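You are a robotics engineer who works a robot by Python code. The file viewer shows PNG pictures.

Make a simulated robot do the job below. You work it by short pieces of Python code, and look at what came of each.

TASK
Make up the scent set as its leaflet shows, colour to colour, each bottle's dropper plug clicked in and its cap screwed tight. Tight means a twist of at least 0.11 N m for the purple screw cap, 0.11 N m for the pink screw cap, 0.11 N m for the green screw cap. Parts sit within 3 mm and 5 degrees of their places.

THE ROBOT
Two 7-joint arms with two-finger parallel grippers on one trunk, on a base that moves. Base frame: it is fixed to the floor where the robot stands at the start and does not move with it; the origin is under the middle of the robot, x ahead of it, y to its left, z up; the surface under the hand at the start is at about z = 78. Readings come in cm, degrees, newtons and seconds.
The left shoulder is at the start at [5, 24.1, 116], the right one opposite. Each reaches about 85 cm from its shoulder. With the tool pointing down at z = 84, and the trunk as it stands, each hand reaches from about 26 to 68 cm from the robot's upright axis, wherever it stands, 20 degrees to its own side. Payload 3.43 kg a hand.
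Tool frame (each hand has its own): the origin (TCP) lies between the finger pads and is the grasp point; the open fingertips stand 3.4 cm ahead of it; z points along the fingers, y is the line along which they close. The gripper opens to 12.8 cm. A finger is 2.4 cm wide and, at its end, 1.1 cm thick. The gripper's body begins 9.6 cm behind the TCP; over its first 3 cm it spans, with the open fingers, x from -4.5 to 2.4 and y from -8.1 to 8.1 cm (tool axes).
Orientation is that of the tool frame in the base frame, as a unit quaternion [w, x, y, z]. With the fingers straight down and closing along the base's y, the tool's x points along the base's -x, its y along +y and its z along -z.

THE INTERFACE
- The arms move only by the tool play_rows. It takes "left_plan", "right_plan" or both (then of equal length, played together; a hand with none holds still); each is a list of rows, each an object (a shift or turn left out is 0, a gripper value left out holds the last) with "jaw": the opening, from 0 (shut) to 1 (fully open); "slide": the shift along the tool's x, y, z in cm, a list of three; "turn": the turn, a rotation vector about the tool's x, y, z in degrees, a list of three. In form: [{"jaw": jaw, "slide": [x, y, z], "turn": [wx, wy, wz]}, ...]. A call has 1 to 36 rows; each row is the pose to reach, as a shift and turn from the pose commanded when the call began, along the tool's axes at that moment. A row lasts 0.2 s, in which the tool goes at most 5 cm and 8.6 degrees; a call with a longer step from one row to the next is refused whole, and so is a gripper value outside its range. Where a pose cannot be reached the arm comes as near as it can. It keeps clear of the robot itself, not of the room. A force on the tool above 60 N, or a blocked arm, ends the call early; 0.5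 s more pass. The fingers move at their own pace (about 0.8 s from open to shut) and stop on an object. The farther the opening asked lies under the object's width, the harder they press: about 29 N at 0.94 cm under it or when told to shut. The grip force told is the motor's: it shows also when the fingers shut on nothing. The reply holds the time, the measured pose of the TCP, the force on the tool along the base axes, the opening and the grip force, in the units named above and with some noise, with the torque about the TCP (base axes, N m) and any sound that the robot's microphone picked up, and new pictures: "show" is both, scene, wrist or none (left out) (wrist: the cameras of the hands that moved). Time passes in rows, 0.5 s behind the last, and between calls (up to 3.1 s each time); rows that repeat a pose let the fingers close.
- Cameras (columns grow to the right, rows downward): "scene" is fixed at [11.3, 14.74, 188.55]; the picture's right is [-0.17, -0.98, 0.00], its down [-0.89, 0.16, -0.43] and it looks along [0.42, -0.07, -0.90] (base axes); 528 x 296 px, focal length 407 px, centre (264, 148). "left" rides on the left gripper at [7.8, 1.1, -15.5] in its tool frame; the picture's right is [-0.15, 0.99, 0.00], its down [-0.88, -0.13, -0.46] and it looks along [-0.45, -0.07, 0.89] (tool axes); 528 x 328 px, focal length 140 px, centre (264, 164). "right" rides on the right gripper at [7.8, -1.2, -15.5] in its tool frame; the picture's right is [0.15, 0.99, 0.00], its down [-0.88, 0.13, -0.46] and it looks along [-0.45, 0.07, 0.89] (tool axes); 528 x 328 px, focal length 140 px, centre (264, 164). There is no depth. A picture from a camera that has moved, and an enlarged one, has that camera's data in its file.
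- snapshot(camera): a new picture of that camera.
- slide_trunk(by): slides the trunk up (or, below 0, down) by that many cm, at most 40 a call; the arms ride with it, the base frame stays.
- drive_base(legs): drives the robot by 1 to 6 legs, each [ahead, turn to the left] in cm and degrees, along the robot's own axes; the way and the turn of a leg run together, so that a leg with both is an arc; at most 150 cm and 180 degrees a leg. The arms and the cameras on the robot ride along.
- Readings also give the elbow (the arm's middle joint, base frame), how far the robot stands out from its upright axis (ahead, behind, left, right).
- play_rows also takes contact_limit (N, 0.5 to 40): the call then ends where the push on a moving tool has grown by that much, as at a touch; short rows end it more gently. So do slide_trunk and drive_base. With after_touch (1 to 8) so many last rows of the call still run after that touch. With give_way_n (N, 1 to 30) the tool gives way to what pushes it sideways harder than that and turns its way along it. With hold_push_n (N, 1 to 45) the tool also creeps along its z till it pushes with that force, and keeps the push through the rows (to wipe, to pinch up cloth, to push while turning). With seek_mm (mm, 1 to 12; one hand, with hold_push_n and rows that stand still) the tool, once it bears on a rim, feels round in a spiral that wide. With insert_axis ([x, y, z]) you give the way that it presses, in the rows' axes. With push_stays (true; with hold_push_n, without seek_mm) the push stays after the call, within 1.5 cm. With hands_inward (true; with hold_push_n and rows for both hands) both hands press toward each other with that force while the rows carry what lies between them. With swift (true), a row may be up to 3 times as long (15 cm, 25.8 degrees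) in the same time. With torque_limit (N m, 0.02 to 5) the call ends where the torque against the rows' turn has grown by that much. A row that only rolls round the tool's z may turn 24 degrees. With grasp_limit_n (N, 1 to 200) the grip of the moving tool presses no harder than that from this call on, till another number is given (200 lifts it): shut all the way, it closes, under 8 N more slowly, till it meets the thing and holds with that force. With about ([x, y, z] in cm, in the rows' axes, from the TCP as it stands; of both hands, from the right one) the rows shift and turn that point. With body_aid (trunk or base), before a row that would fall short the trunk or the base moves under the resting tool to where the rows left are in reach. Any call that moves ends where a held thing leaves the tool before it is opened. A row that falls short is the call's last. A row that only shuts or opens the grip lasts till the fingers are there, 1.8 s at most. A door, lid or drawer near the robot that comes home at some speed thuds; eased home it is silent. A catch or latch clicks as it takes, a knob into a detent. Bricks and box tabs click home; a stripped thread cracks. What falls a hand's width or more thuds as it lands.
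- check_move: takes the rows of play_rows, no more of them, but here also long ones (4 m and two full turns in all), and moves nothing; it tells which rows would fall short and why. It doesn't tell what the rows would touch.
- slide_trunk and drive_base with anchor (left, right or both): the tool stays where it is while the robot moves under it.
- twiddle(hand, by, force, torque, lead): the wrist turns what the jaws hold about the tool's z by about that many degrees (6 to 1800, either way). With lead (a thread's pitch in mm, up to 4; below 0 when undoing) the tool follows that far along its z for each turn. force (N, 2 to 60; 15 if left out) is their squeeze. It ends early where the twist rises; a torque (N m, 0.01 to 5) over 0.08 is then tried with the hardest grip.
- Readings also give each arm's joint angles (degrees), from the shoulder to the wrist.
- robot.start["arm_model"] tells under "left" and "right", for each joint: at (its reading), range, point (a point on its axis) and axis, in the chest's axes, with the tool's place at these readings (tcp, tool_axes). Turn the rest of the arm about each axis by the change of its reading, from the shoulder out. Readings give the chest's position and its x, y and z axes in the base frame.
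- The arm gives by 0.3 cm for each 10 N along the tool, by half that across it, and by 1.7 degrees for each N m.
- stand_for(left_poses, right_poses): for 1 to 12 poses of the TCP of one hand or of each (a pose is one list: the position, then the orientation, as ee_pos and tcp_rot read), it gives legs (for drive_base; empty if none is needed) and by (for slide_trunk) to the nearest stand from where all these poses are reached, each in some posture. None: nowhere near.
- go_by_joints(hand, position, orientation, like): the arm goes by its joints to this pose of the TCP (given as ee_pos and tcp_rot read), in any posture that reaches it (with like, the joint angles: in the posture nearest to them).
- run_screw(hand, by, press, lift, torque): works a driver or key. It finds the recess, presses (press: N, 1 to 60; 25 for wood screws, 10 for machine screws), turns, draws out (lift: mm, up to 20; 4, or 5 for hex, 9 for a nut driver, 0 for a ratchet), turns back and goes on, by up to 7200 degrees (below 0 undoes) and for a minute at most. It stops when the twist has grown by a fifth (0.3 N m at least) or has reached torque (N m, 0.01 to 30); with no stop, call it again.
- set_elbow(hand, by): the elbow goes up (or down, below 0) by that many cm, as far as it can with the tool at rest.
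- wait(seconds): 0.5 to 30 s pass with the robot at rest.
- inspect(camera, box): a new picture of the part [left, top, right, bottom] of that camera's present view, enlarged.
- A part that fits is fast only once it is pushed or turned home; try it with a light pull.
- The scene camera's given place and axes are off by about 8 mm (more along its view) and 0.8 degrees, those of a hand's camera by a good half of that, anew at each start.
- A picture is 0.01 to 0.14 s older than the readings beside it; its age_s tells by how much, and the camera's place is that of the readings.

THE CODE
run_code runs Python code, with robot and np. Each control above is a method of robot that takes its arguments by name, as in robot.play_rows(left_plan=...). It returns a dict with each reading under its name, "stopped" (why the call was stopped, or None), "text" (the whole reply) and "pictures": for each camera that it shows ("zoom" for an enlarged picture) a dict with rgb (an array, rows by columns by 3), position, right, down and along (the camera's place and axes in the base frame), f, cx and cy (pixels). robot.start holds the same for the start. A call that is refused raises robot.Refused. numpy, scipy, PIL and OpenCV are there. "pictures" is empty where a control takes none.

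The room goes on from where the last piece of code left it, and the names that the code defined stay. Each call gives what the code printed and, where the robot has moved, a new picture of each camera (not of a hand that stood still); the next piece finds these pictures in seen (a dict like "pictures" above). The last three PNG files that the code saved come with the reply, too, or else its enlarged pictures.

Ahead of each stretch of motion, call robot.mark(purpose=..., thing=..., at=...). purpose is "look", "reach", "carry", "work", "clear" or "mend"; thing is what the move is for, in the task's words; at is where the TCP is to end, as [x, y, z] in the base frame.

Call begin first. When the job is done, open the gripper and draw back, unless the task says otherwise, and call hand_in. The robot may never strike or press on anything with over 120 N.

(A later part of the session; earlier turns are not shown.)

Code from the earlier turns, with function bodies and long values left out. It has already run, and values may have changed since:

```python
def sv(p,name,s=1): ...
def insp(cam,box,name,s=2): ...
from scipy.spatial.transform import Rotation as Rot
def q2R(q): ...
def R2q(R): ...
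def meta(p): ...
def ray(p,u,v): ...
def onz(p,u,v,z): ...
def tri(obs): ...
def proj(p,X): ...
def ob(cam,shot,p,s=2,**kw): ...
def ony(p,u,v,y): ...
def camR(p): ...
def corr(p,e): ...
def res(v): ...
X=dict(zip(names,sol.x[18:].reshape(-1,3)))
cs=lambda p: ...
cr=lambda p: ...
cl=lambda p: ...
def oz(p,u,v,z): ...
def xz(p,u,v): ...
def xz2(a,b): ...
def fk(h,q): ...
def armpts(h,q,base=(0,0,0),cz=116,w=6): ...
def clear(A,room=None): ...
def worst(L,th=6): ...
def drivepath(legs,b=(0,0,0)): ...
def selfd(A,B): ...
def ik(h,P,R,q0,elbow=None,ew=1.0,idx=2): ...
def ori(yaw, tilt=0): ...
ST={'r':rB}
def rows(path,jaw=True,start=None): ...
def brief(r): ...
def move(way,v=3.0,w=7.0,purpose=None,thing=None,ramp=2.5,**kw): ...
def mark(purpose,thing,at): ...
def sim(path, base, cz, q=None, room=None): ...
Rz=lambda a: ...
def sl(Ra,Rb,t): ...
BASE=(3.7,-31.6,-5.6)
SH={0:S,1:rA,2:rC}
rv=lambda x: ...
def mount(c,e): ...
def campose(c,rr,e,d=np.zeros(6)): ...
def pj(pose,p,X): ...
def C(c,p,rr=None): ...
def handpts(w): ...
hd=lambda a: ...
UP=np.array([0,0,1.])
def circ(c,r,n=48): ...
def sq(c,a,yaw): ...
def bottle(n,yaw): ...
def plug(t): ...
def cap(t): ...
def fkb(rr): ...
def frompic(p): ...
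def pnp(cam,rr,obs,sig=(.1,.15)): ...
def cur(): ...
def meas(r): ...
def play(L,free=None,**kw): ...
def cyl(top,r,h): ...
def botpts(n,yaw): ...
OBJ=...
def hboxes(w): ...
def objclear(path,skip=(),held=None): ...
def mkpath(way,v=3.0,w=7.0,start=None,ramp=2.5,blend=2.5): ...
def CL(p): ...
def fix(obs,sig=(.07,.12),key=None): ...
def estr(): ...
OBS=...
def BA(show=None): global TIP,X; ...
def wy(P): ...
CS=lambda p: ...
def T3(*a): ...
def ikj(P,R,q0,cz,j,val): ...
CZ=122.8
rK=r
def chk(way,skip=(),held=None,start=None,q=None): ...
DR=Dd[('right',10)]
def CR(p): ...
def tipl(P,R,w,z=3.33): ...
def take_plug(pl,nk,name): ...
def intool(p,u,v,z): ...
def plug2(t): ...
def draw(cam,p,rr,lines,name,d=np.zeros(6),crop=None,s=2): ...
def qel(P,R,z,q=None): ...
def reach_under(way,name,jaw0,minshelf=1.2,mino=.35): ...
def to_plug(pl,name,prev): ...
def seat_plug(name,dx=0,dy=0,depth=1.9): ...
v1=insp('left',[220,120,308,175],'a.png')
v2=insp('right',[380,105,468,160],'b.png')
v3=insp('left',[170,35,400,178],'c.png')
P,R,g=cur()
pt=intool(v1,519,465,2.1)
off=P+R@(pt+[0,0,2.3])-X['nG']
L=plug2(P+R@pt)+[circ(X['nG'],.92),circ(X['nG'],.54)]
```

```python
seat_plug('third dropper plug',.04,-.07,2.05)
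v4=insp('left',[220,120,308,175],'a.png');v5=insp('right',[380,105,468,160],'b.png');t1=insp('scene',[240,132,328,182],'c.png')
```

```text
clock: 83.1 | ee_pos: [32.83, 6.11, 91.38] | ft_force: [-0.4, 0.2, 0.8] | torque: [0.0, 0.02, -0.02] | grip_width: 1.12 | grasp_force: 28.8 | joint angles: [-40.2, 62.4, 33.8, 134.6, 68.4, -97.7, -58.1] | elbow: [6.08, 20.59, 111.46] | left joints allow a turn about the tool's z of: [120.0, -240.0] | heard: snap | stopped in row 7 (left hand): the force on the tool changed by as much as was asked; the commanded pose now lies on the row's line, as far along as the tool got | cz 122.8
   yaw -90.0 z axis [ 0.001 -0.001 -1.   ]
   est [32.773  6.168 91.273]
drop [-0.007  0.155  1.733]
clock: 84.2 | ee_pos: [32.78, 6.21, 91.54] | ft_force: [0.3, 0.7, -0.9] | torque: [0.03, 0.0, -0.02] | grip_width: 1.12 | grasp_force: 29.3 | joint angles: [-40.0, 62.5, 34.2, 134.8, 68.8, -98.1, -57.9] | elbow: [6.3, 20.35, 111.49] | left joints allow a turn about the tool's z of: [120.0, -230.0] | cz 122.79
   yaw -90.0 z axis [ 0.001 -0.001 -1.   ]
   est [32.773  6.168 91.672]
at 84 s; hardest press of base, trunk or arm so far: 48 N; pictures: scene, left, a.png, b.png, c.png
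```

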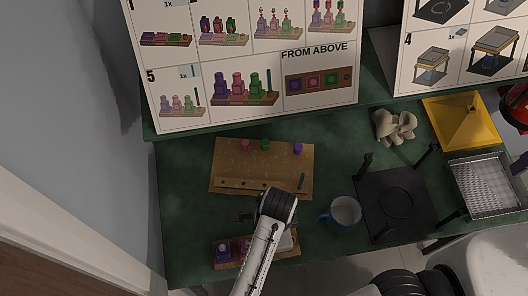

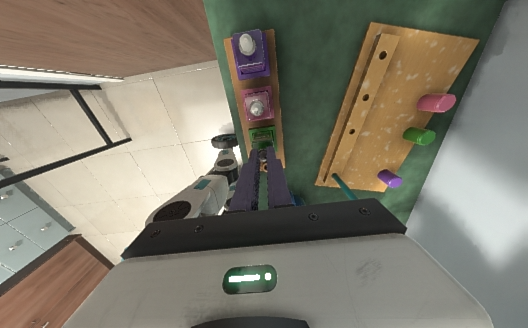

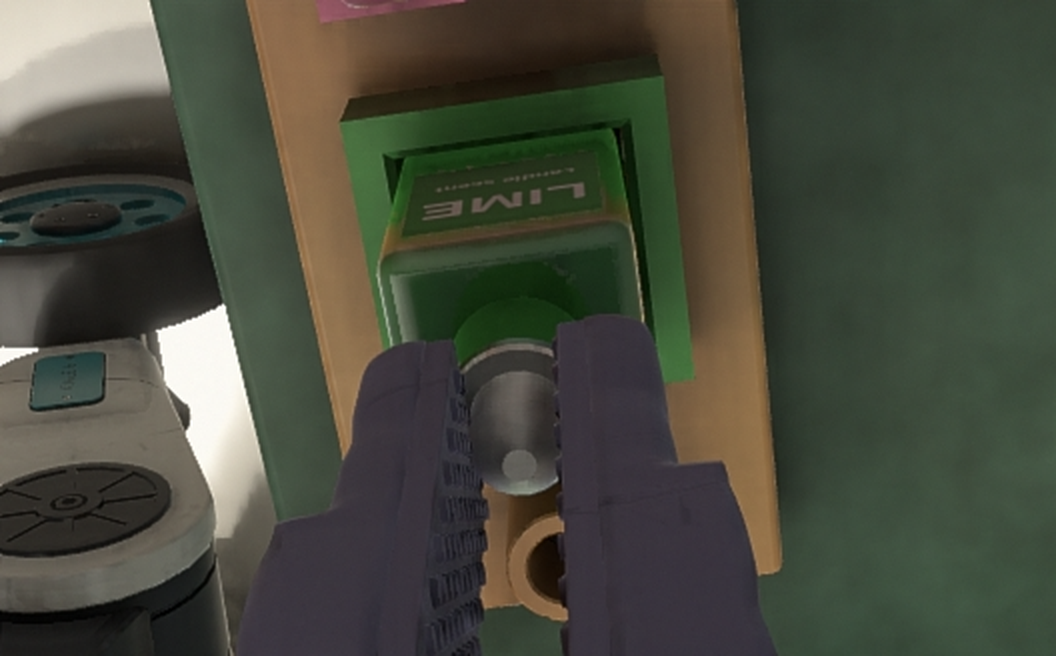

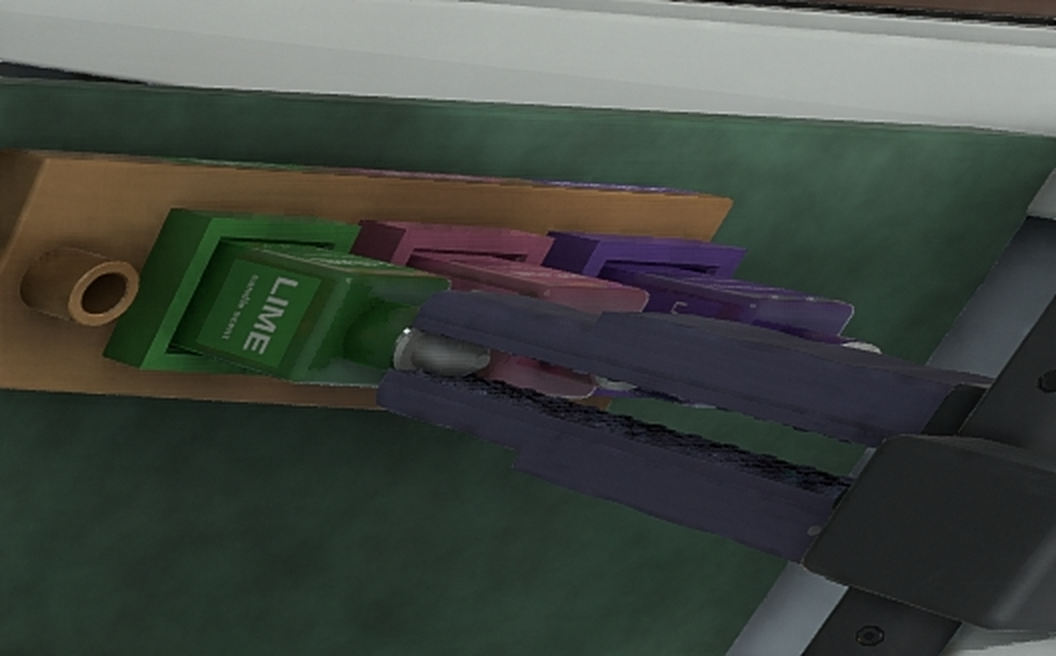

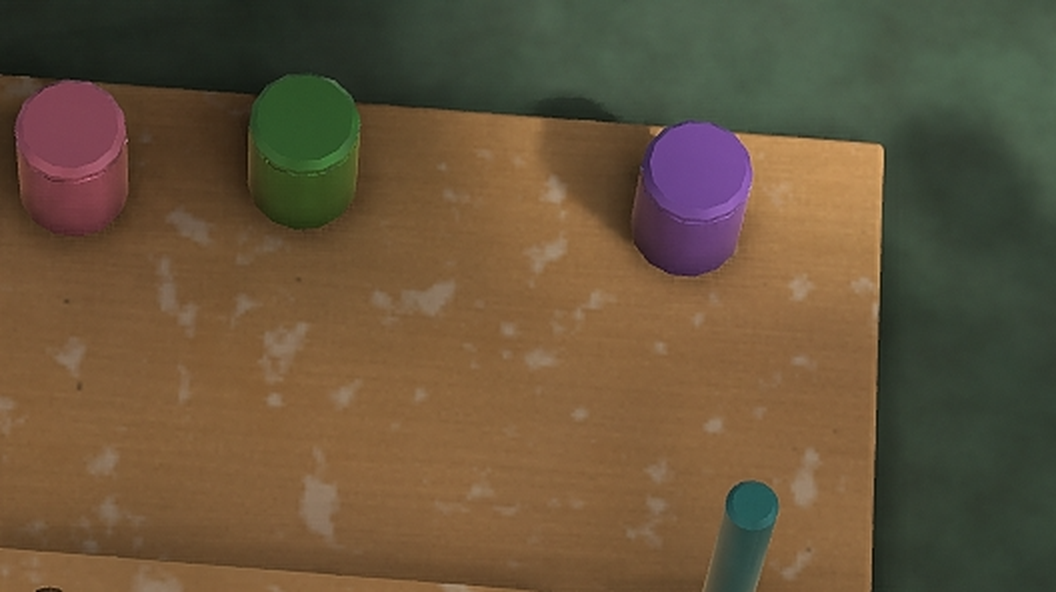

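```python
OBJ['pG']=cyl(X['nG']+1.62*UP,.7,1.6)
def yawof(R): return np.degrees(np.arctan2(-R[0,1],R[1,1]))
def curyaw():
    y=yawof(cur()[1]);j=ST['r']['left_joint angles'][6]-15;return y+360*round((j-y)/360)
def ypath(way,v=3,w=20,ramp=2.5):
    # upright poses: (P, yaw, jaw); yaw unwrapped.  scale yaw by 1/4 to reuse mkpath
    P,R,g=cur();y0=curyaw()
    pa=mkpath([(p,Rz((y-y0)/4)@R,j) for p,y,j in way],v,w/4,ramp=ramp)
    return [(p,4*np.degrees(Rot.from_matrix(r_@R.T).as_rotvec()[2]),j) for p,r_,j in pa]
def yposes(pa): R=cur()[1];return [(p,R@Rz(-a),j) for p,a,j in pa]
def ychk(way,skip=(),held=None,up=1.8):
    P,R,g=cur();pa=yposes(ypath(way,1,8,1));s=sim(pa[::2]+pa[-1:],BASE,CZ,qel(P,R,ST['r']['left_elbow'][2]+up));o=objclear(pa,skip,held);print(s[0],s[1],s[2].round(0),s[3].round(1),o);return s,o
def ymove(way,v=3,w=20,ramp=2.5,**kw):
    P,R,g=cur();jaw=any(x[2] is not None for x in way);L=[]
    for p,a,j in ypath(way,v,w,ramp):
        d={'slide':[float(x) for x in R.T@(p-P)],'turn':[0,0,float(-a)]}
        if jaw: d['jaw']=float(j/12.8)
        L.append(d)
    c=robot.check_move(left_plan=L)
    if 'every row is in reach' not in c['text']: raise RuntimeError(c['text'])
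    return play(L,**kw)
P,R,g=cur();mark('clear','third dropper plug',P-.37*UP)
play([{'slide':[0,0,.37]},{'slide':[0,0,.37],'jaw':3/12.8}])
P,R,g=cur();Pg=X['capV']+.92*UP
way1=[(P+2.9*UP,-88,3.5),(P+[6,0,2.6],0,4.6),(np.array([45,4,84.8]),138,4.6)]
mark('reach','purple screw cap',Pg)
r=robot.set_elbow(hand='left',by=-7);ST['r']=r;brief(r)
s,o=ychk(way1);assert s[0].get('shelf',9)>1.5 and min(o.values())>.6
r=ymove(way1)
```

```text
clock: 84.9 | ee_pos: [32.62, 6.17, 91.28] | ft_force: [-0.3, 0.3, 0.0] | torque: [-0.02, 0.0, -0.03] | grip_width: 3.01 | grasp_force: 0.1 | joint angles: [-40.1, 62.4, 33.6, 134.6, 68.3, -97.6, -58.0] | elbow: [6.01, 20.16, 111.34] | left joints allow a turn about the tool's z of: [120.0, -240.0] | cz 122.81
   yaw -90.0 z axis [ 0.001 -0.001 -1.   ]
   est [32.771  6.168 91.301]
clock: 85.8 | ee_pos: [32.62, 6.15, 91.28] | ft_force: [0.0, 0.0, 0.5] | torque: [0.0, -0.02, 0.04] | grip_width: 3.01 | grasp_force: 0.0 | joint angles: [-26.6, 49.8, 29.2, 134.6, 61.0, -111.1, -64.8] | elbow: [6.35, 16.7, 104.8] | cz 122.8
   yaw -90.0 z axis [ 0.003 -0.003 -1.   ]
{'shelf': 4.5, 'table': 3.4, 'rack': 3.8, 'stick': 5.4} 0.0 [   6.   33.    6.  109.   35. -115.  149.] [17.4  8.3 97.2] {'G': 1.0, 'pG': 0.8}
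Traceback (most recent call last):
  File "code69", line 30, in <module>
    r=ymove(way1)
  File "code69", line 22, in ymove
    return play(L,**kw)
  File "code37", line 7, in play
    P,R,_=cur();r0=ST['r'];r=robot.play_rows(left_plan=L,**kw);ST['r']=r;brief(r);LOG.append((L,kw,r))
                             ~~~~~~~~~~~~~~~^^^^^^^^^^^^^^^^^^
Refused: row 3 steps farther than a row can; nothing moved
at 86 s; hardest press of base, trunk or arm so far: 48 N; pictures: scene, left
```

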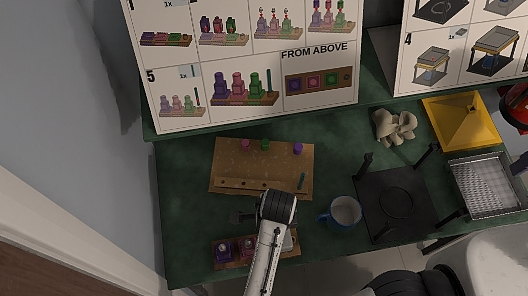

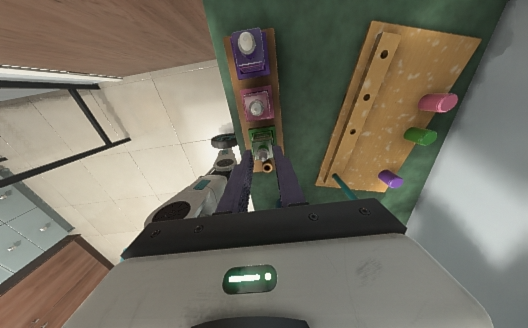

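```python
way1=[(P+2.9*UP,-80,3.5),(P+[6,0,2.6],0,4.6),(np.array([45,4,84.8]),138,4.6)]
r=ymove(way1,2,8.3)
way2=[(Pg+3.6*hd(140)+1.0*UP,140,4.6),(Pg,140,4.6)]
s,o=ychk(way2)
assert s[0].get('shelf',9)>1.3 and s[3][2]<113 and min(o.values())>.5
r=ymove(way2,2.6,8.3)
v1=insp('left',[215,125,315,187],'a.png');v3=insp('left',[130,40,400,208],'b.png');v2=insp('right',[335,160,423,215],'c.png')
```

```text
clock: 92.3 | ee_pos: [45.0, 3.99, 84.76] | ft_force: [-0.8, -0.6, 0.4] | torque: [-0.02, 0.04, 0.01] | grip_width: 4.59 | grasp_force: 0.1 | joint angles: [6.1, 49.5, -6.5, 108.3, 51.5, -102.7, 162.1] | elbow: [17.66, 14.76, 103.14] | left joints allow a turn about the tool's z of: [340.0, -20.0] | cz 122.85
   yaw 138.1 z axis [ 0.002 -0.001 -1.   ]
   est [45.     3.994 84.78 ]
{'shelf': 2.7, 'table': 1.7, 'rack': 5.6, 'stick': 0.2} 0.0 [  40.   29.  -31.   75.   41. -100.  164.] [ 31.5   4.1 102.8] {'stick': 0.2, 'capV': 0.9}
Traceback (most recent call last):
  File "code70", line 6, in <module>
    assert s[0].get('shelf',9)>1.3 and s[3][2]<113 and min(o.values())>.5
           ^^^^^^^^^^^^^^^^^^^^^^^^^^^^^^^^^^^^^^^^^^^^^^^^^^^^^^^^^^^^^^
AssertionError
at 92 s; hardest press of base, trunk or arm so far: 48 N; pictures: scene, left
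```

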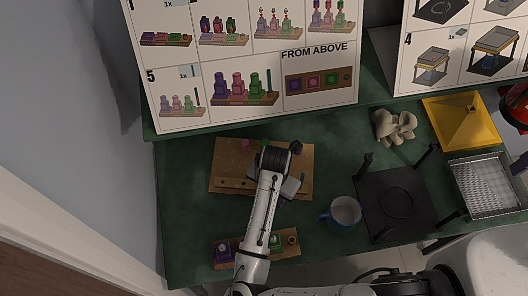

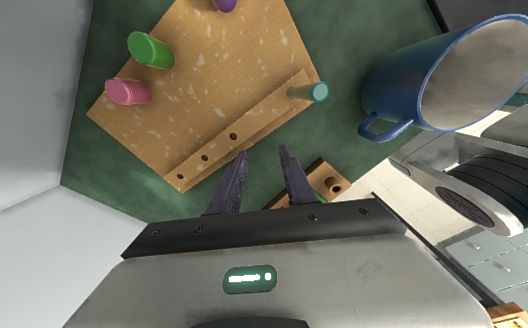

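```python
way2=[(np.array([52.5,1.6,84.2]),139,4.6),(Pg+3.8*hd(140)+.8*UP,140,4.6),(Pg,140,4.6)]
s,o=ychk(way2)
assert s[0].get('shelf',9)>1.3 and s[3][2]<113 and min(o.values())>.5
r=ymove(way2,2.6,8.3)
v1=insp('left',[215,125,315,187],'a.png');v3=insp('left',[130,40,400,208],'b.png');v2=insp('right',[335,160,423,215],'c.png')
```

```text
{'shelf': 2.8, 'table': 1.7, 'rack': 5.7, 'stick': 2.0} 0.0 [  40.   29.  -31.   75.   41. -100.  164.] [ 31.5   4.1 102.8] {'stick': 2.1, 'capV': 0.9}
clock: 94.6 | ee_pos: [59.31, -6.7, 83.04] | ft_force: [-0.3, 0.0, 0.4] | torque: [-0.04, 0.0, -0.03] | grip_width: 4.59 | grasp_force: 0.0 | joint angles: [39.0, 27.1, -27.4, 74.7, 37.8, -101.3, 162.1] | elbow: [31.11, 3.2, 102.17] | left joints allow a turn about the tool's z of: [350.0, -50.0] | cz 122.98
   yaw 140.4 z axis [ 0.003  0.003 -1.   ]
   est [59.272 -6.747 83.049]
at 95 s; hardest press of base, trunk or arm so far: 48 N; pictures: scene, left, a.png, b.png, c.png
```

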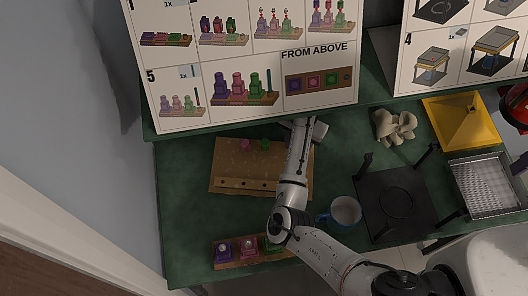

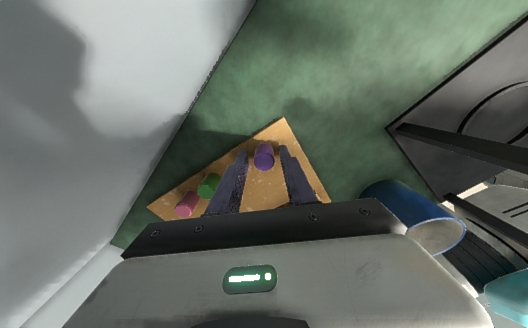

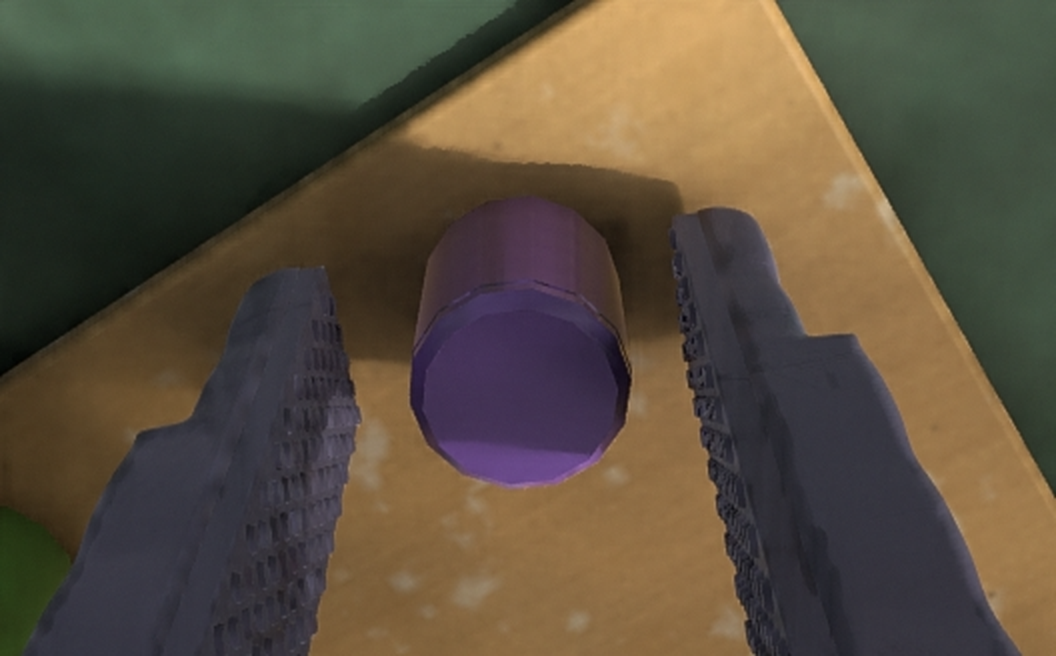

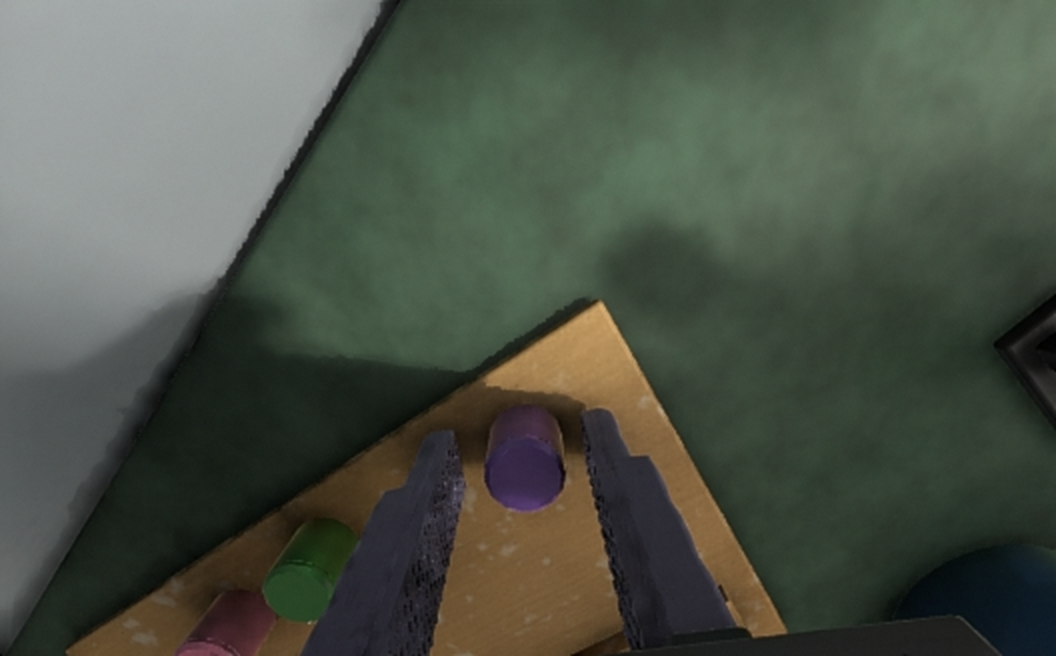

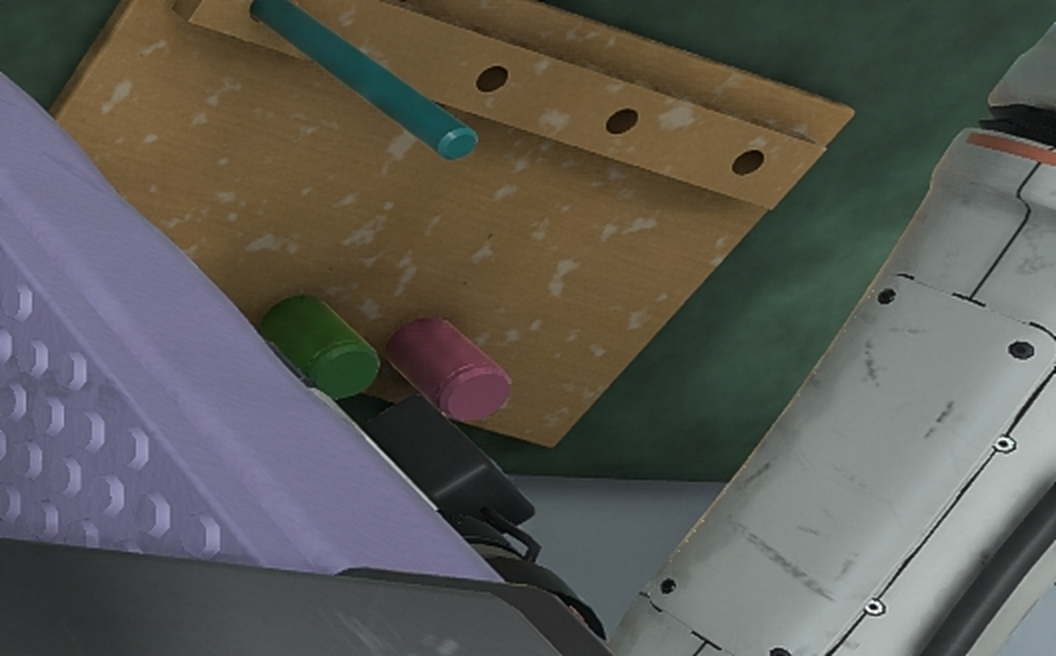

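```python
TIPV=np.array([32.95,19.01,89.17]);TIPP=np.array([32.90,12.59,89.17])
def take_cap(k,uv,name,via,tip,yaw1):
    t=intool(v1,*uv,.92);print('cap in tool',t);assert np.linalg.norm(t[:2])<.5
    P,R,g=cur();ST['est']=(X[k]-R@t,R);P,R,g=cur();sh=[float(t[0]),float(t[1]),0];y0=curyaw();P1=P+R@sh
    Ph=tip+(0.7+3.35+.92)*UP
    way=[(P1+[-.3,.2,1.9],y0,None)]+[(np.r_[v,P1[2]+2.0],y0+(yaw1-y0)*.3*i/len(via),None) for i,v in enumerate(via)]+[(Ph+[6,-.5,.4],y0+(yaw1-y0)*.8,None),(Ph,yaw1,None)]
    s,o=ychk([(a,b,2.7) for a,b,c in way],(k,),(OBJ[k]-P1)@R)
    assert s[0].get('shelf',9)>1.3 and s[0].get('handle',9)>2 and min(o.values(),default=9)>.5
    mark('reach',name,P1)
    r=play([{'slide':sh,'jaw':3.6/12.8},{'slide':sh,'jaw':1.9/12.8}]);assert 2.3<r['left_grip_width']<3
    mark('carry',name,Ph);OBJ.pop(k);return ymove(way,2.8,8.3)
r=take_cap('capV',(520.5,397.5),'purple screw cap',[(53,1.6),(45.3,10)],TIPV,155)
v1=insp('left',[215,115,315,187],'a.png');v3=insp('left',[130,40,400,208],'b.png');v2=insp('right',[400,105,488,160],'c.png')
```

```text
cap in tool [-0.023  0.14   0.92 ]
{'shelf': 2.0, 'table': 2.1, 'rack': 5.2, 'stick': 3.6} 0.0 [ -36.   53.   51.  117.   67. -110.  158.] [  4.4  18.5 108.2] {'held-V': 2.4, 'pV': 1.7, 'held-pV': 0.8}
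clock: 95.5 | ee_pos: [59.36, -6.78, 83.11] | ft_force: [1.0, -1.2, -0.5] | torque: [0.03, -0.02, 0.01] | grip_width: 2.66 | grasp_force: 22.6 | joint angles: [38.9, 27.1, -27.4, 75.0, 37.8, -101.3, 162.3] | elbow: [31.2, 3.02, 102.25] | left joints allow a turn about the tool's z of: [350.0, -50.0] | cz 122.98
   yaw 140.3 z axis [ 0.005  0.002 -1.   ]
   est [59.238 -6.786 83.056]
clock: 99.5 | ee_pos: [32.93, 18.96, 94.05] | ft_force: [0.2, -0.4, -0.4] | torque: [0.02, 0.0, 0.0] | grip_width: 2.66 | grasp_force: 22.5 | joint angles: [-39.6, 55.1, 52.4, 116.8, 68.8, -107.2, 158.1] | elbow: [3.92, 18.83, 109.28] | left joints allow a turn about the tool's z of: [330.0, -10.0] | cz 122.93
   yaw 154.6 z axis [ 0.004 -0.001 -1.   ]
   est [32.939 18.988 94.095]
at 99 s; hardest press of base, trunk or arm so far: 48 N; pictures: scene, left, a.png, b.png, c.png
```

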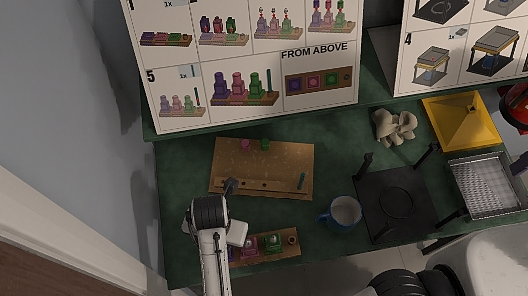

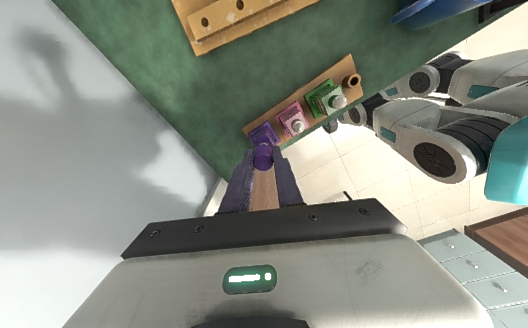

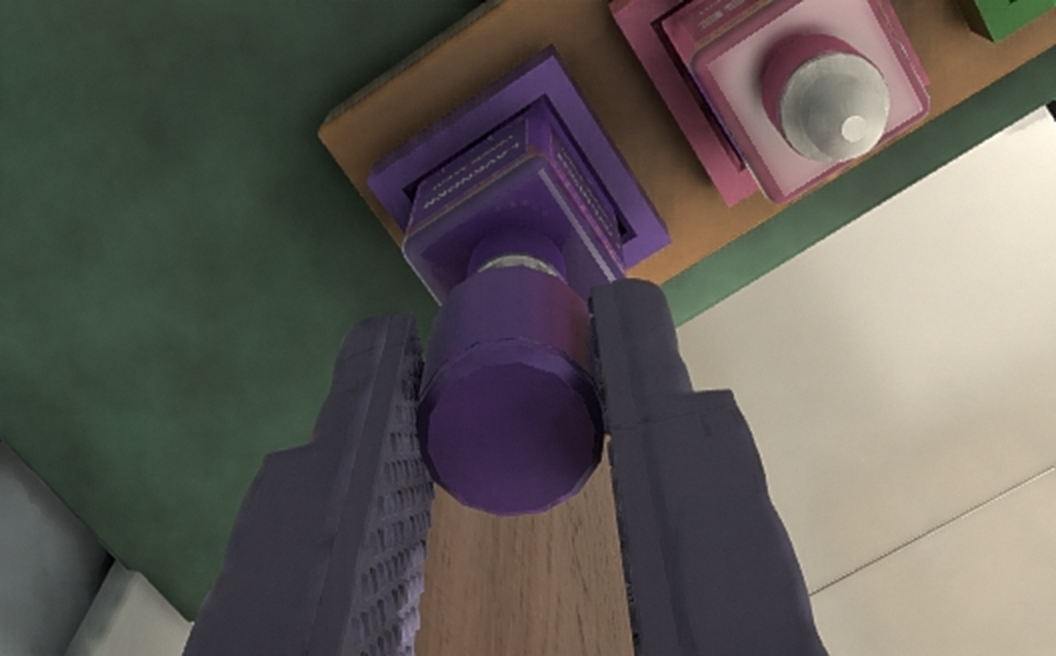

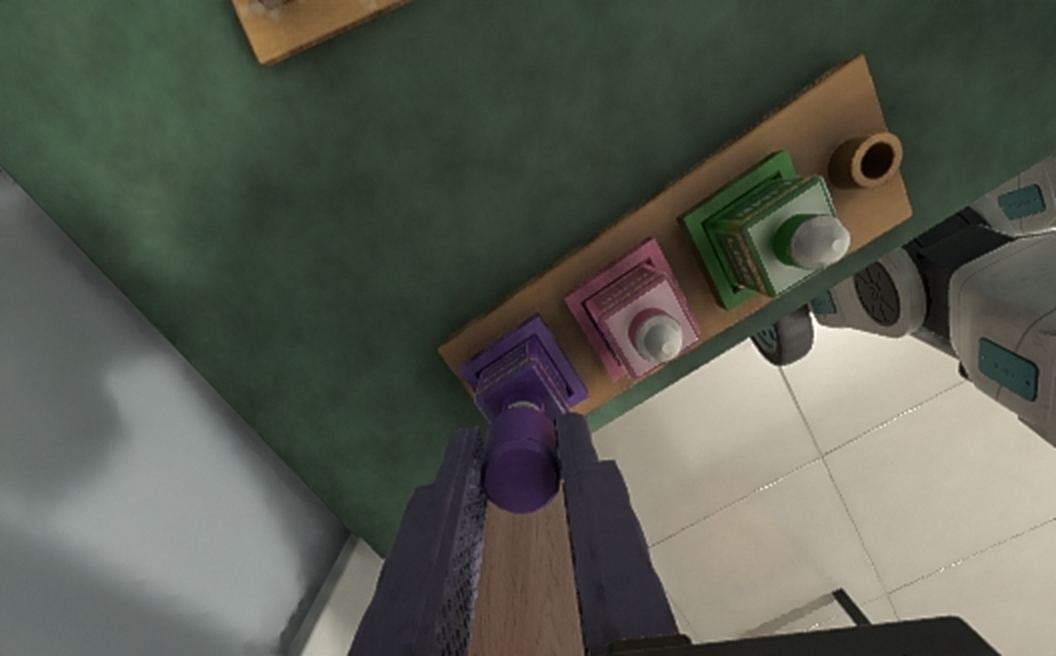

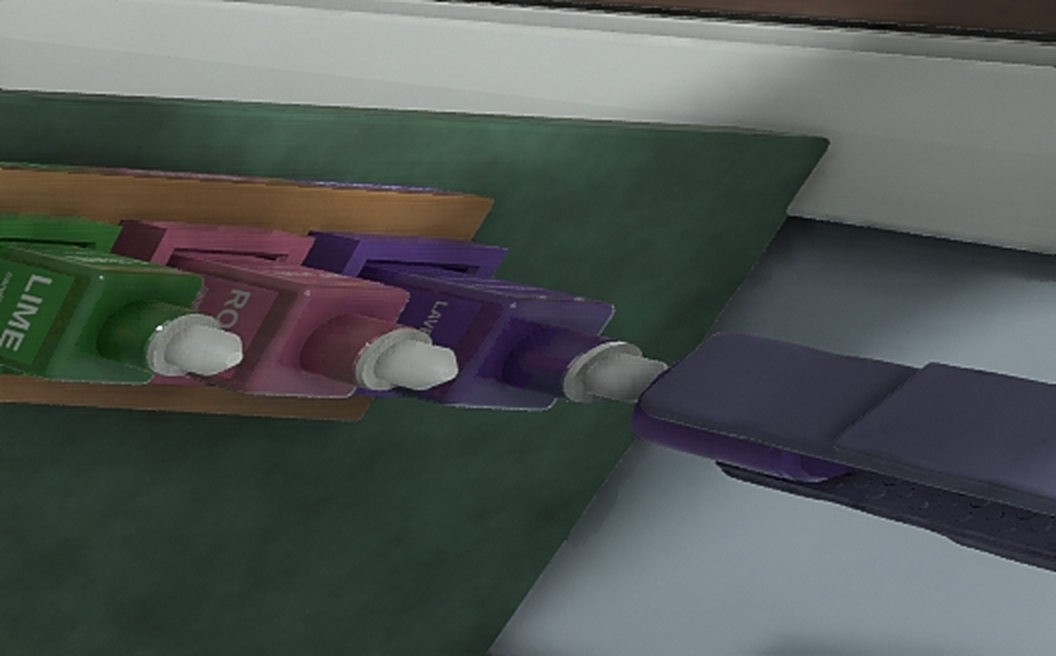

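```python
SH[17]=estr()
ob('left',17,v1,vFL=(366,184),vFR=(555,54),vNR=(671,241),pNL=(730,207))
ob('left',17,v3,pFL=(565,299),pFR=(655,239),gFL=(681,219),gFR=(787,151),gNL=(729,309),tube=(878,159))
OBS=[o for o in OBS if not (o[0]=='left' and o[1]==11 and o[3]=='capP')]
Dd=BA(['capP','capG','tube','stickTop','nV','nP','nG']);DR=Dd[('right',10)];d=Dd[('left',17)];print(d)
SOCK={k:np.mean([X[k+s] for s in ('FL','FR','NL','NR')],0) for k in 'vpg'};print(SOCK)
P,R,g=cur();ST['est']=(P+d[:3],rv(d[3:])@R);P,R,g=cur();print(P,R[:,2])
ct=intool(v1,511,438,.92);print('cap in tool',ct,P+R@(ct+[0,0,3.35]))
TIPP=oz(CL(v1),853,129,89.17);TIPG=oz(CL(v3),836,246,89.17);print(TIPP,TIPG)
L=cap(P+R@ct)+[circ(TIPV-1.42*UP,.9),circ(TIPV-1.62*UP,.9)]
draw('left',v1,estr(),L,'a.png',crop=1,s=4)
draw('right',v2,rK,plug2(TIPV)[:4]+plug2(TIPP)[:4]+cap(P+R@ct),'b.png',DR,crop=1,s=3)
```

```text
{'scene': array([ 0.603,  0.144, -0.757,  0.052,  1.065,  0.349]), 'left': array([ 0.231,  0.211,  0.167,  0.413, -0.225,  0.15 ]), 'right': array([-0.249, -0.04 , -0.416,  0.199, -0.021,  0.18 ])} sd left [0.037 0.034 0.059 0.083 0.086 0.066] tip [1.158 0.059 3.332] rms 0.8158798074932616
big [('scene', 0, 'tube', array([1. , 2.9])), ('scene', 0, 'pNL', array([-1.4,  2.2])), ('left', 0, 'gFL', array([0.1, 3. ])), ('right', 0, 'gFL', array([-2.5, -0.6])), ('right', 0, 'pNR', array([2.5, 0.9])), ('left', 2, 'gFL', array([ 2.8, -1.7])), ('left', 2, 'purpNeck', array([3.5, 0.1])), ('scene', 0, 'vNR', array([-1.5, -2.1])), ('right', 2, 'capP', array([-0. ,  2.9])), ('right', 10, 'sFL', array([ 0.8, -2.5])), ('left', 15, 'capP', array([-2.2,  1.4])), ('left', 17, 'vFL', array([ 0.7, -3.5])), ('left', 17, 'gFL', array([ 2.6, -0.6]))]
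tips [ 0.8  0.8 -0.7 -0.5  0.2 -1.  -0.4  0.3  0.9  0.1  0.1  1.2 -0.1  0.3  0.3 -0.2 -0.1 -0.3 -0.3 -0.4  0.2 -0.2  0.2 -0.3 -0.1  0.   0.2 -0.1]
capG [62.329  2.484 82.157] [0.05 0.04 0.06]
capP [63.226  8.256 82.153] [0.04 0.04 0.06]
nG [32.801  6.234 87.56 ] [0.03 0.04 0.06]
nP [32.929 12.625 87.561] [0.04 0.05 0.06]
nV [32.918 19.054 87.567] [0.03 0.04 0.06]
stickTop [47.328 -4.616 90.057] [0.03 0.04 0.06]
tube [32.736  0.932 82.36 ] [0.03 0.04 0.06]
[ 0.082  0.052 -0.066  0.046 -0.019 -0.086]
{'v': array([32.95 , 18.983, 81.789]), 'p': array([32.876, 12.615, 81.799]), 'g': array([32.82 ,  6.239, 81.801])}
[33.021 19.04  94.028] [ 0.003  0.001 -1.   ]
cap in tool [-0.066 -0.02   0.92 ] [32.984 19.091 89.758]
[32.898 12.652 89.17 ] [32.789  6.292 89.17 ]
at 99 s; hardest press of base, trunk or arm so far: 48 N; pictures: a.png, b.png
```

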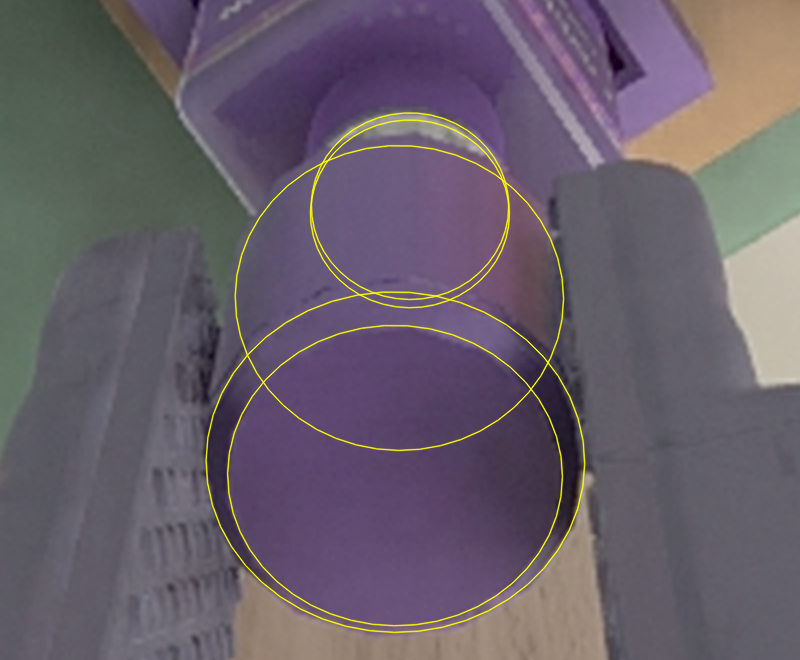

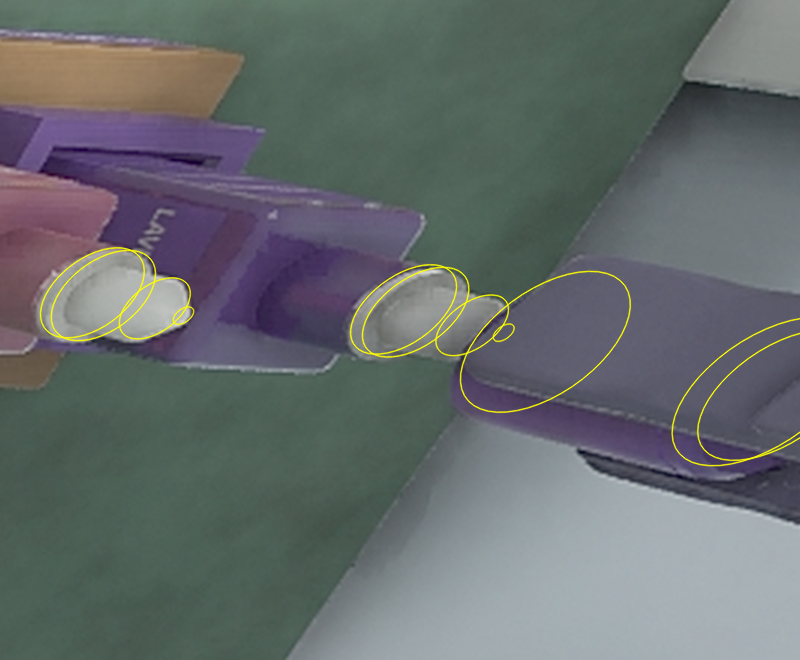

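```python
P,R,g=cur();P1=P+[-.05,-.06,0]
r=move([(P1-.6*UP,R),(P1-4.0*UP,R)],v=.45,ramp=1.2,purpose='carry',thing='purple screw cap',contact_limit=4)
print('drop',P-cur()[0],'cap bottom',cur()[0][2]-4.27)
v1=insp('left',[215,115,315,187],'a.png');v2=insp('right',[400,105,488,160],'c.png')
```

```text
clock: 101.3 | ee_pos: [32.76, 18.97, 92.13] | ft_force: [-1.1, -0.2, 1.3] | torque: [-0.01, 0.02, 0.0] | grip_width: 2.66 | grasp_force: 22.3 | joint angles: [-39.9, 53.5, 49.7, 116.4, 66.6, -104.6, 157.4] | elbow: [3.28, 18.32, 108.79] | left joints allow a turn about the tool's z of: [330.0, -20.0] | stopped in row 7 (left hand): the force on the tool changed by as much as was asked; the commanded pose now lies on the row's line, as far along as the tool got | cz 122.93
   yaw 154.6 z axis [ 0.002  0.002 -1.   ]
   est [32.772 18.923 92.021]
drop [0.249 0.116 2.007] cap bottom 87.75138726708299
at 101 s; hardest press of base, trunk or arm so far: 48 N; pictures: scene, left, a.png, c.png
```

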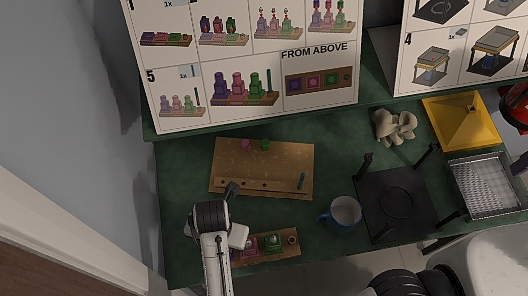

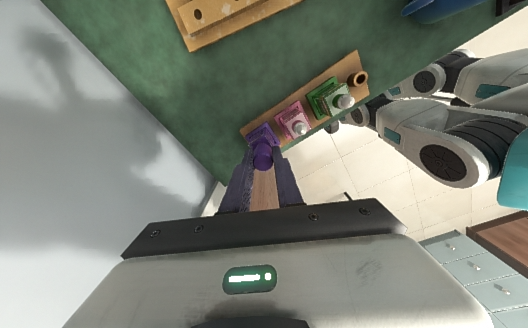

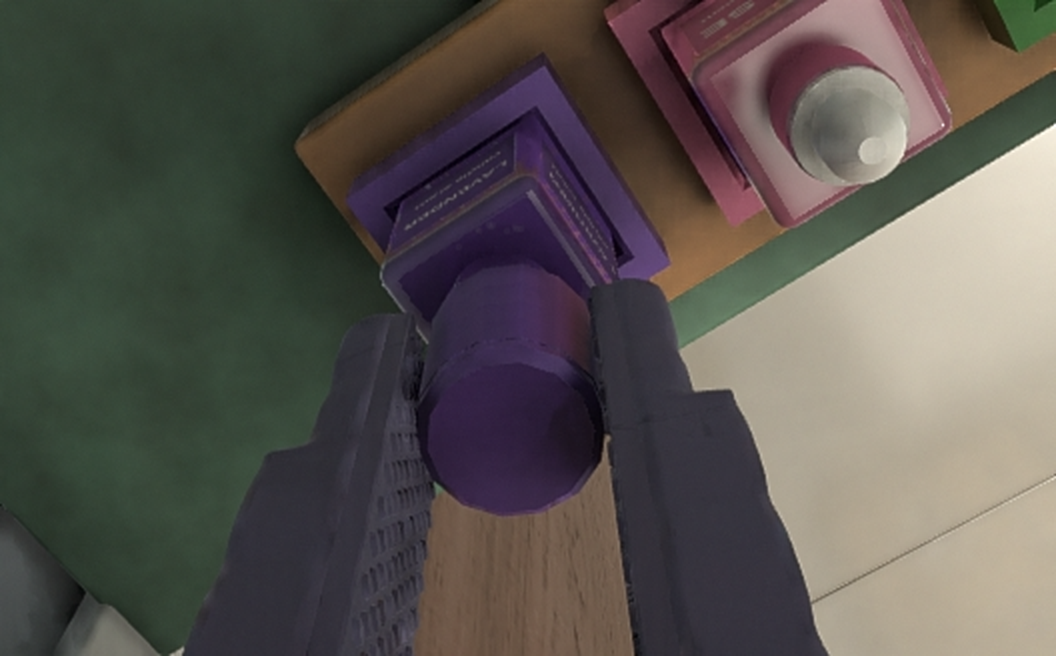

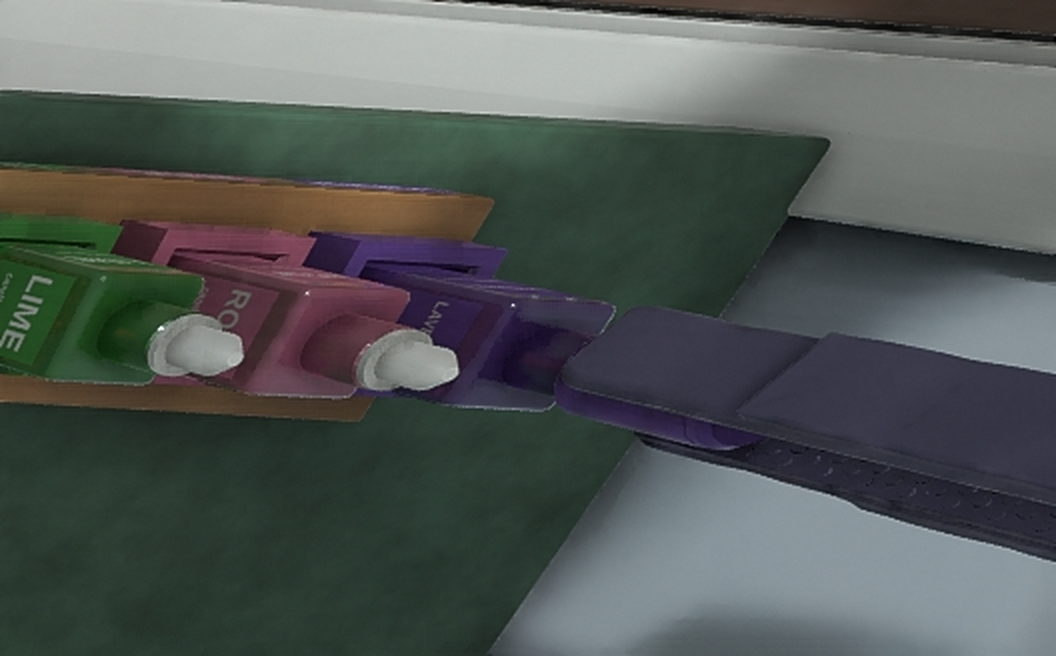

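```python
X['tipP']=TIPP
fix([(v1,'vFL',(346,203)),(v1,'vFR',(546,63)),(v1,'vNR',(670,264)),(v1,'pNL',(733,226)),(v1,'pFL',(607,22)),(v1,'tipP',(871,150))],sig=(.12,.12))
P,R,g=cur();print(P,R[:,2])
ct=intool(v1,511,438,.92);print('cap in tool',ct,P+R@(ct+[0,0,3.35]))
L=cap(P+R@ct)+[sq(np.r_[TIPV[:2],85.75],3.3,-.5)]
draw('left',v1,estr(),L,'a.png',crop=1,s=3)
draw('right',v2,rK,L[2:],'b.png',DR,crop=1,s=5)
```

```text
pnp [ 0.026  0.024  0.04  -0.023  0.033 -0.046] [-0.9 -3.2 -0.6  1.1  1.  -0.1  0.1  0.9  1.1 -0.1 -0.3 -0.2  0.2  0.2  0.3 -0.2  0.3 -0.4]
[32.798 18.948 92.061] [ 0.001 -0.001 -1.   ]
cap in tool [-0.066 -0.02   0.92 ] [32.75  18.992 87.792]
at 101 s; hardest press of base, trunk or arm so far: 48 N; pictures: a.png, b.png
```

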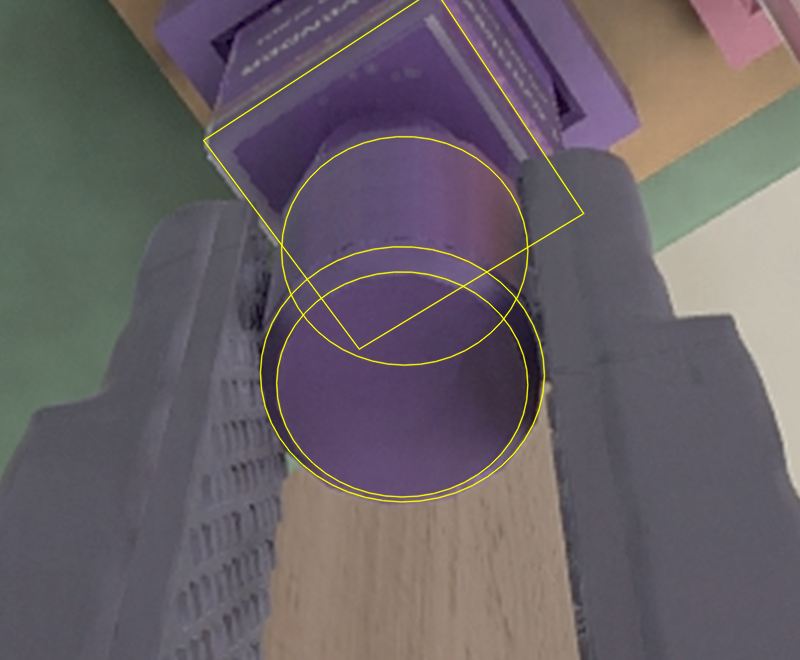

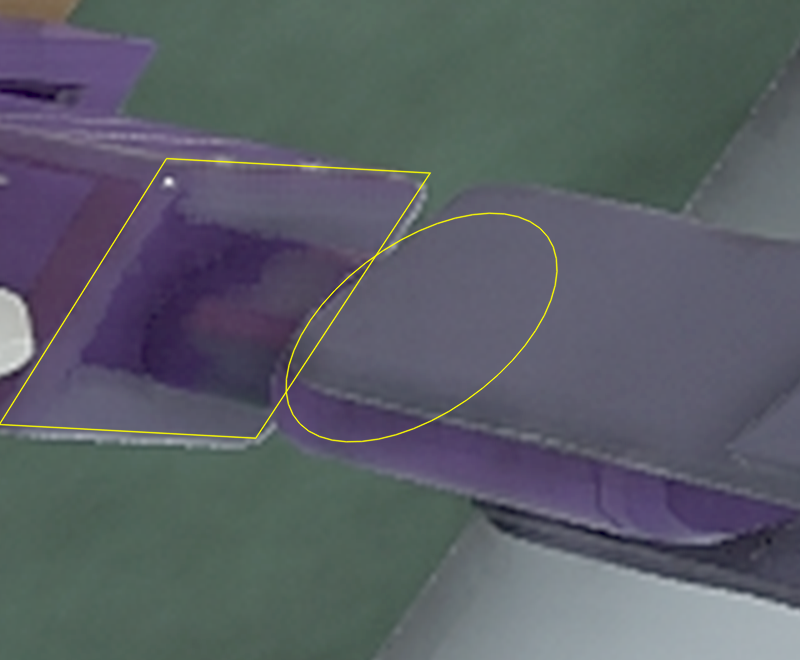

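```python
P,R,g=cur();P1=P+[.18,.03,0]
mark('carry','purple screw cap',P1-1.2*UP)
path=[(P+[.06,0,.12],R,g),(P1+.1*UP,R,g)]+[(P1-z*UP,R,g) for z in (.15,.5,.9,1.3,1.7,2.0)]
r=play(rows(path,False),contact_limit=4)
print('drop',P-cur()[0],'cap bottom',cur()[0][2]-4.27)
v1=insp('left',[215,115,315,187],'a.png');v2=insp('right',[400,105,488,160],'c.png')
```

```text
clock: 102.8 | ee_pos: [33.05, 19.04, 92.14] | ft_force: [0.0, 0.5, 1.0] | torque: [0.05, 0.01, -0.01] | grip_width: 2.66 | grasp_force: 22.6 | joint angles: [-39.5, 53.8, 49.3, 116.1, 66.5, -104.5, 157.5] | elbow: [3.66, 18.52, 108.96] | left joints allow a turn about the tool's z of: [330.0, -20.0] | stopped in row 5 (left hand): the force on the tool changed by as much as was asked; the commanded pose now lies on the row's line, as far along as the tool got | cz 122.83
   yaw 154.6 z axis [ 0.004 -0.001 -1.   ]
   est [33.034 19.011 92.087]
drop [-0.235 -0.063 -0.026] cap bottom 87.81747143273975
at 103 s; hardest press of base, trunk or arm so far: 48 N; pictures: scene, a.png, c.png
```

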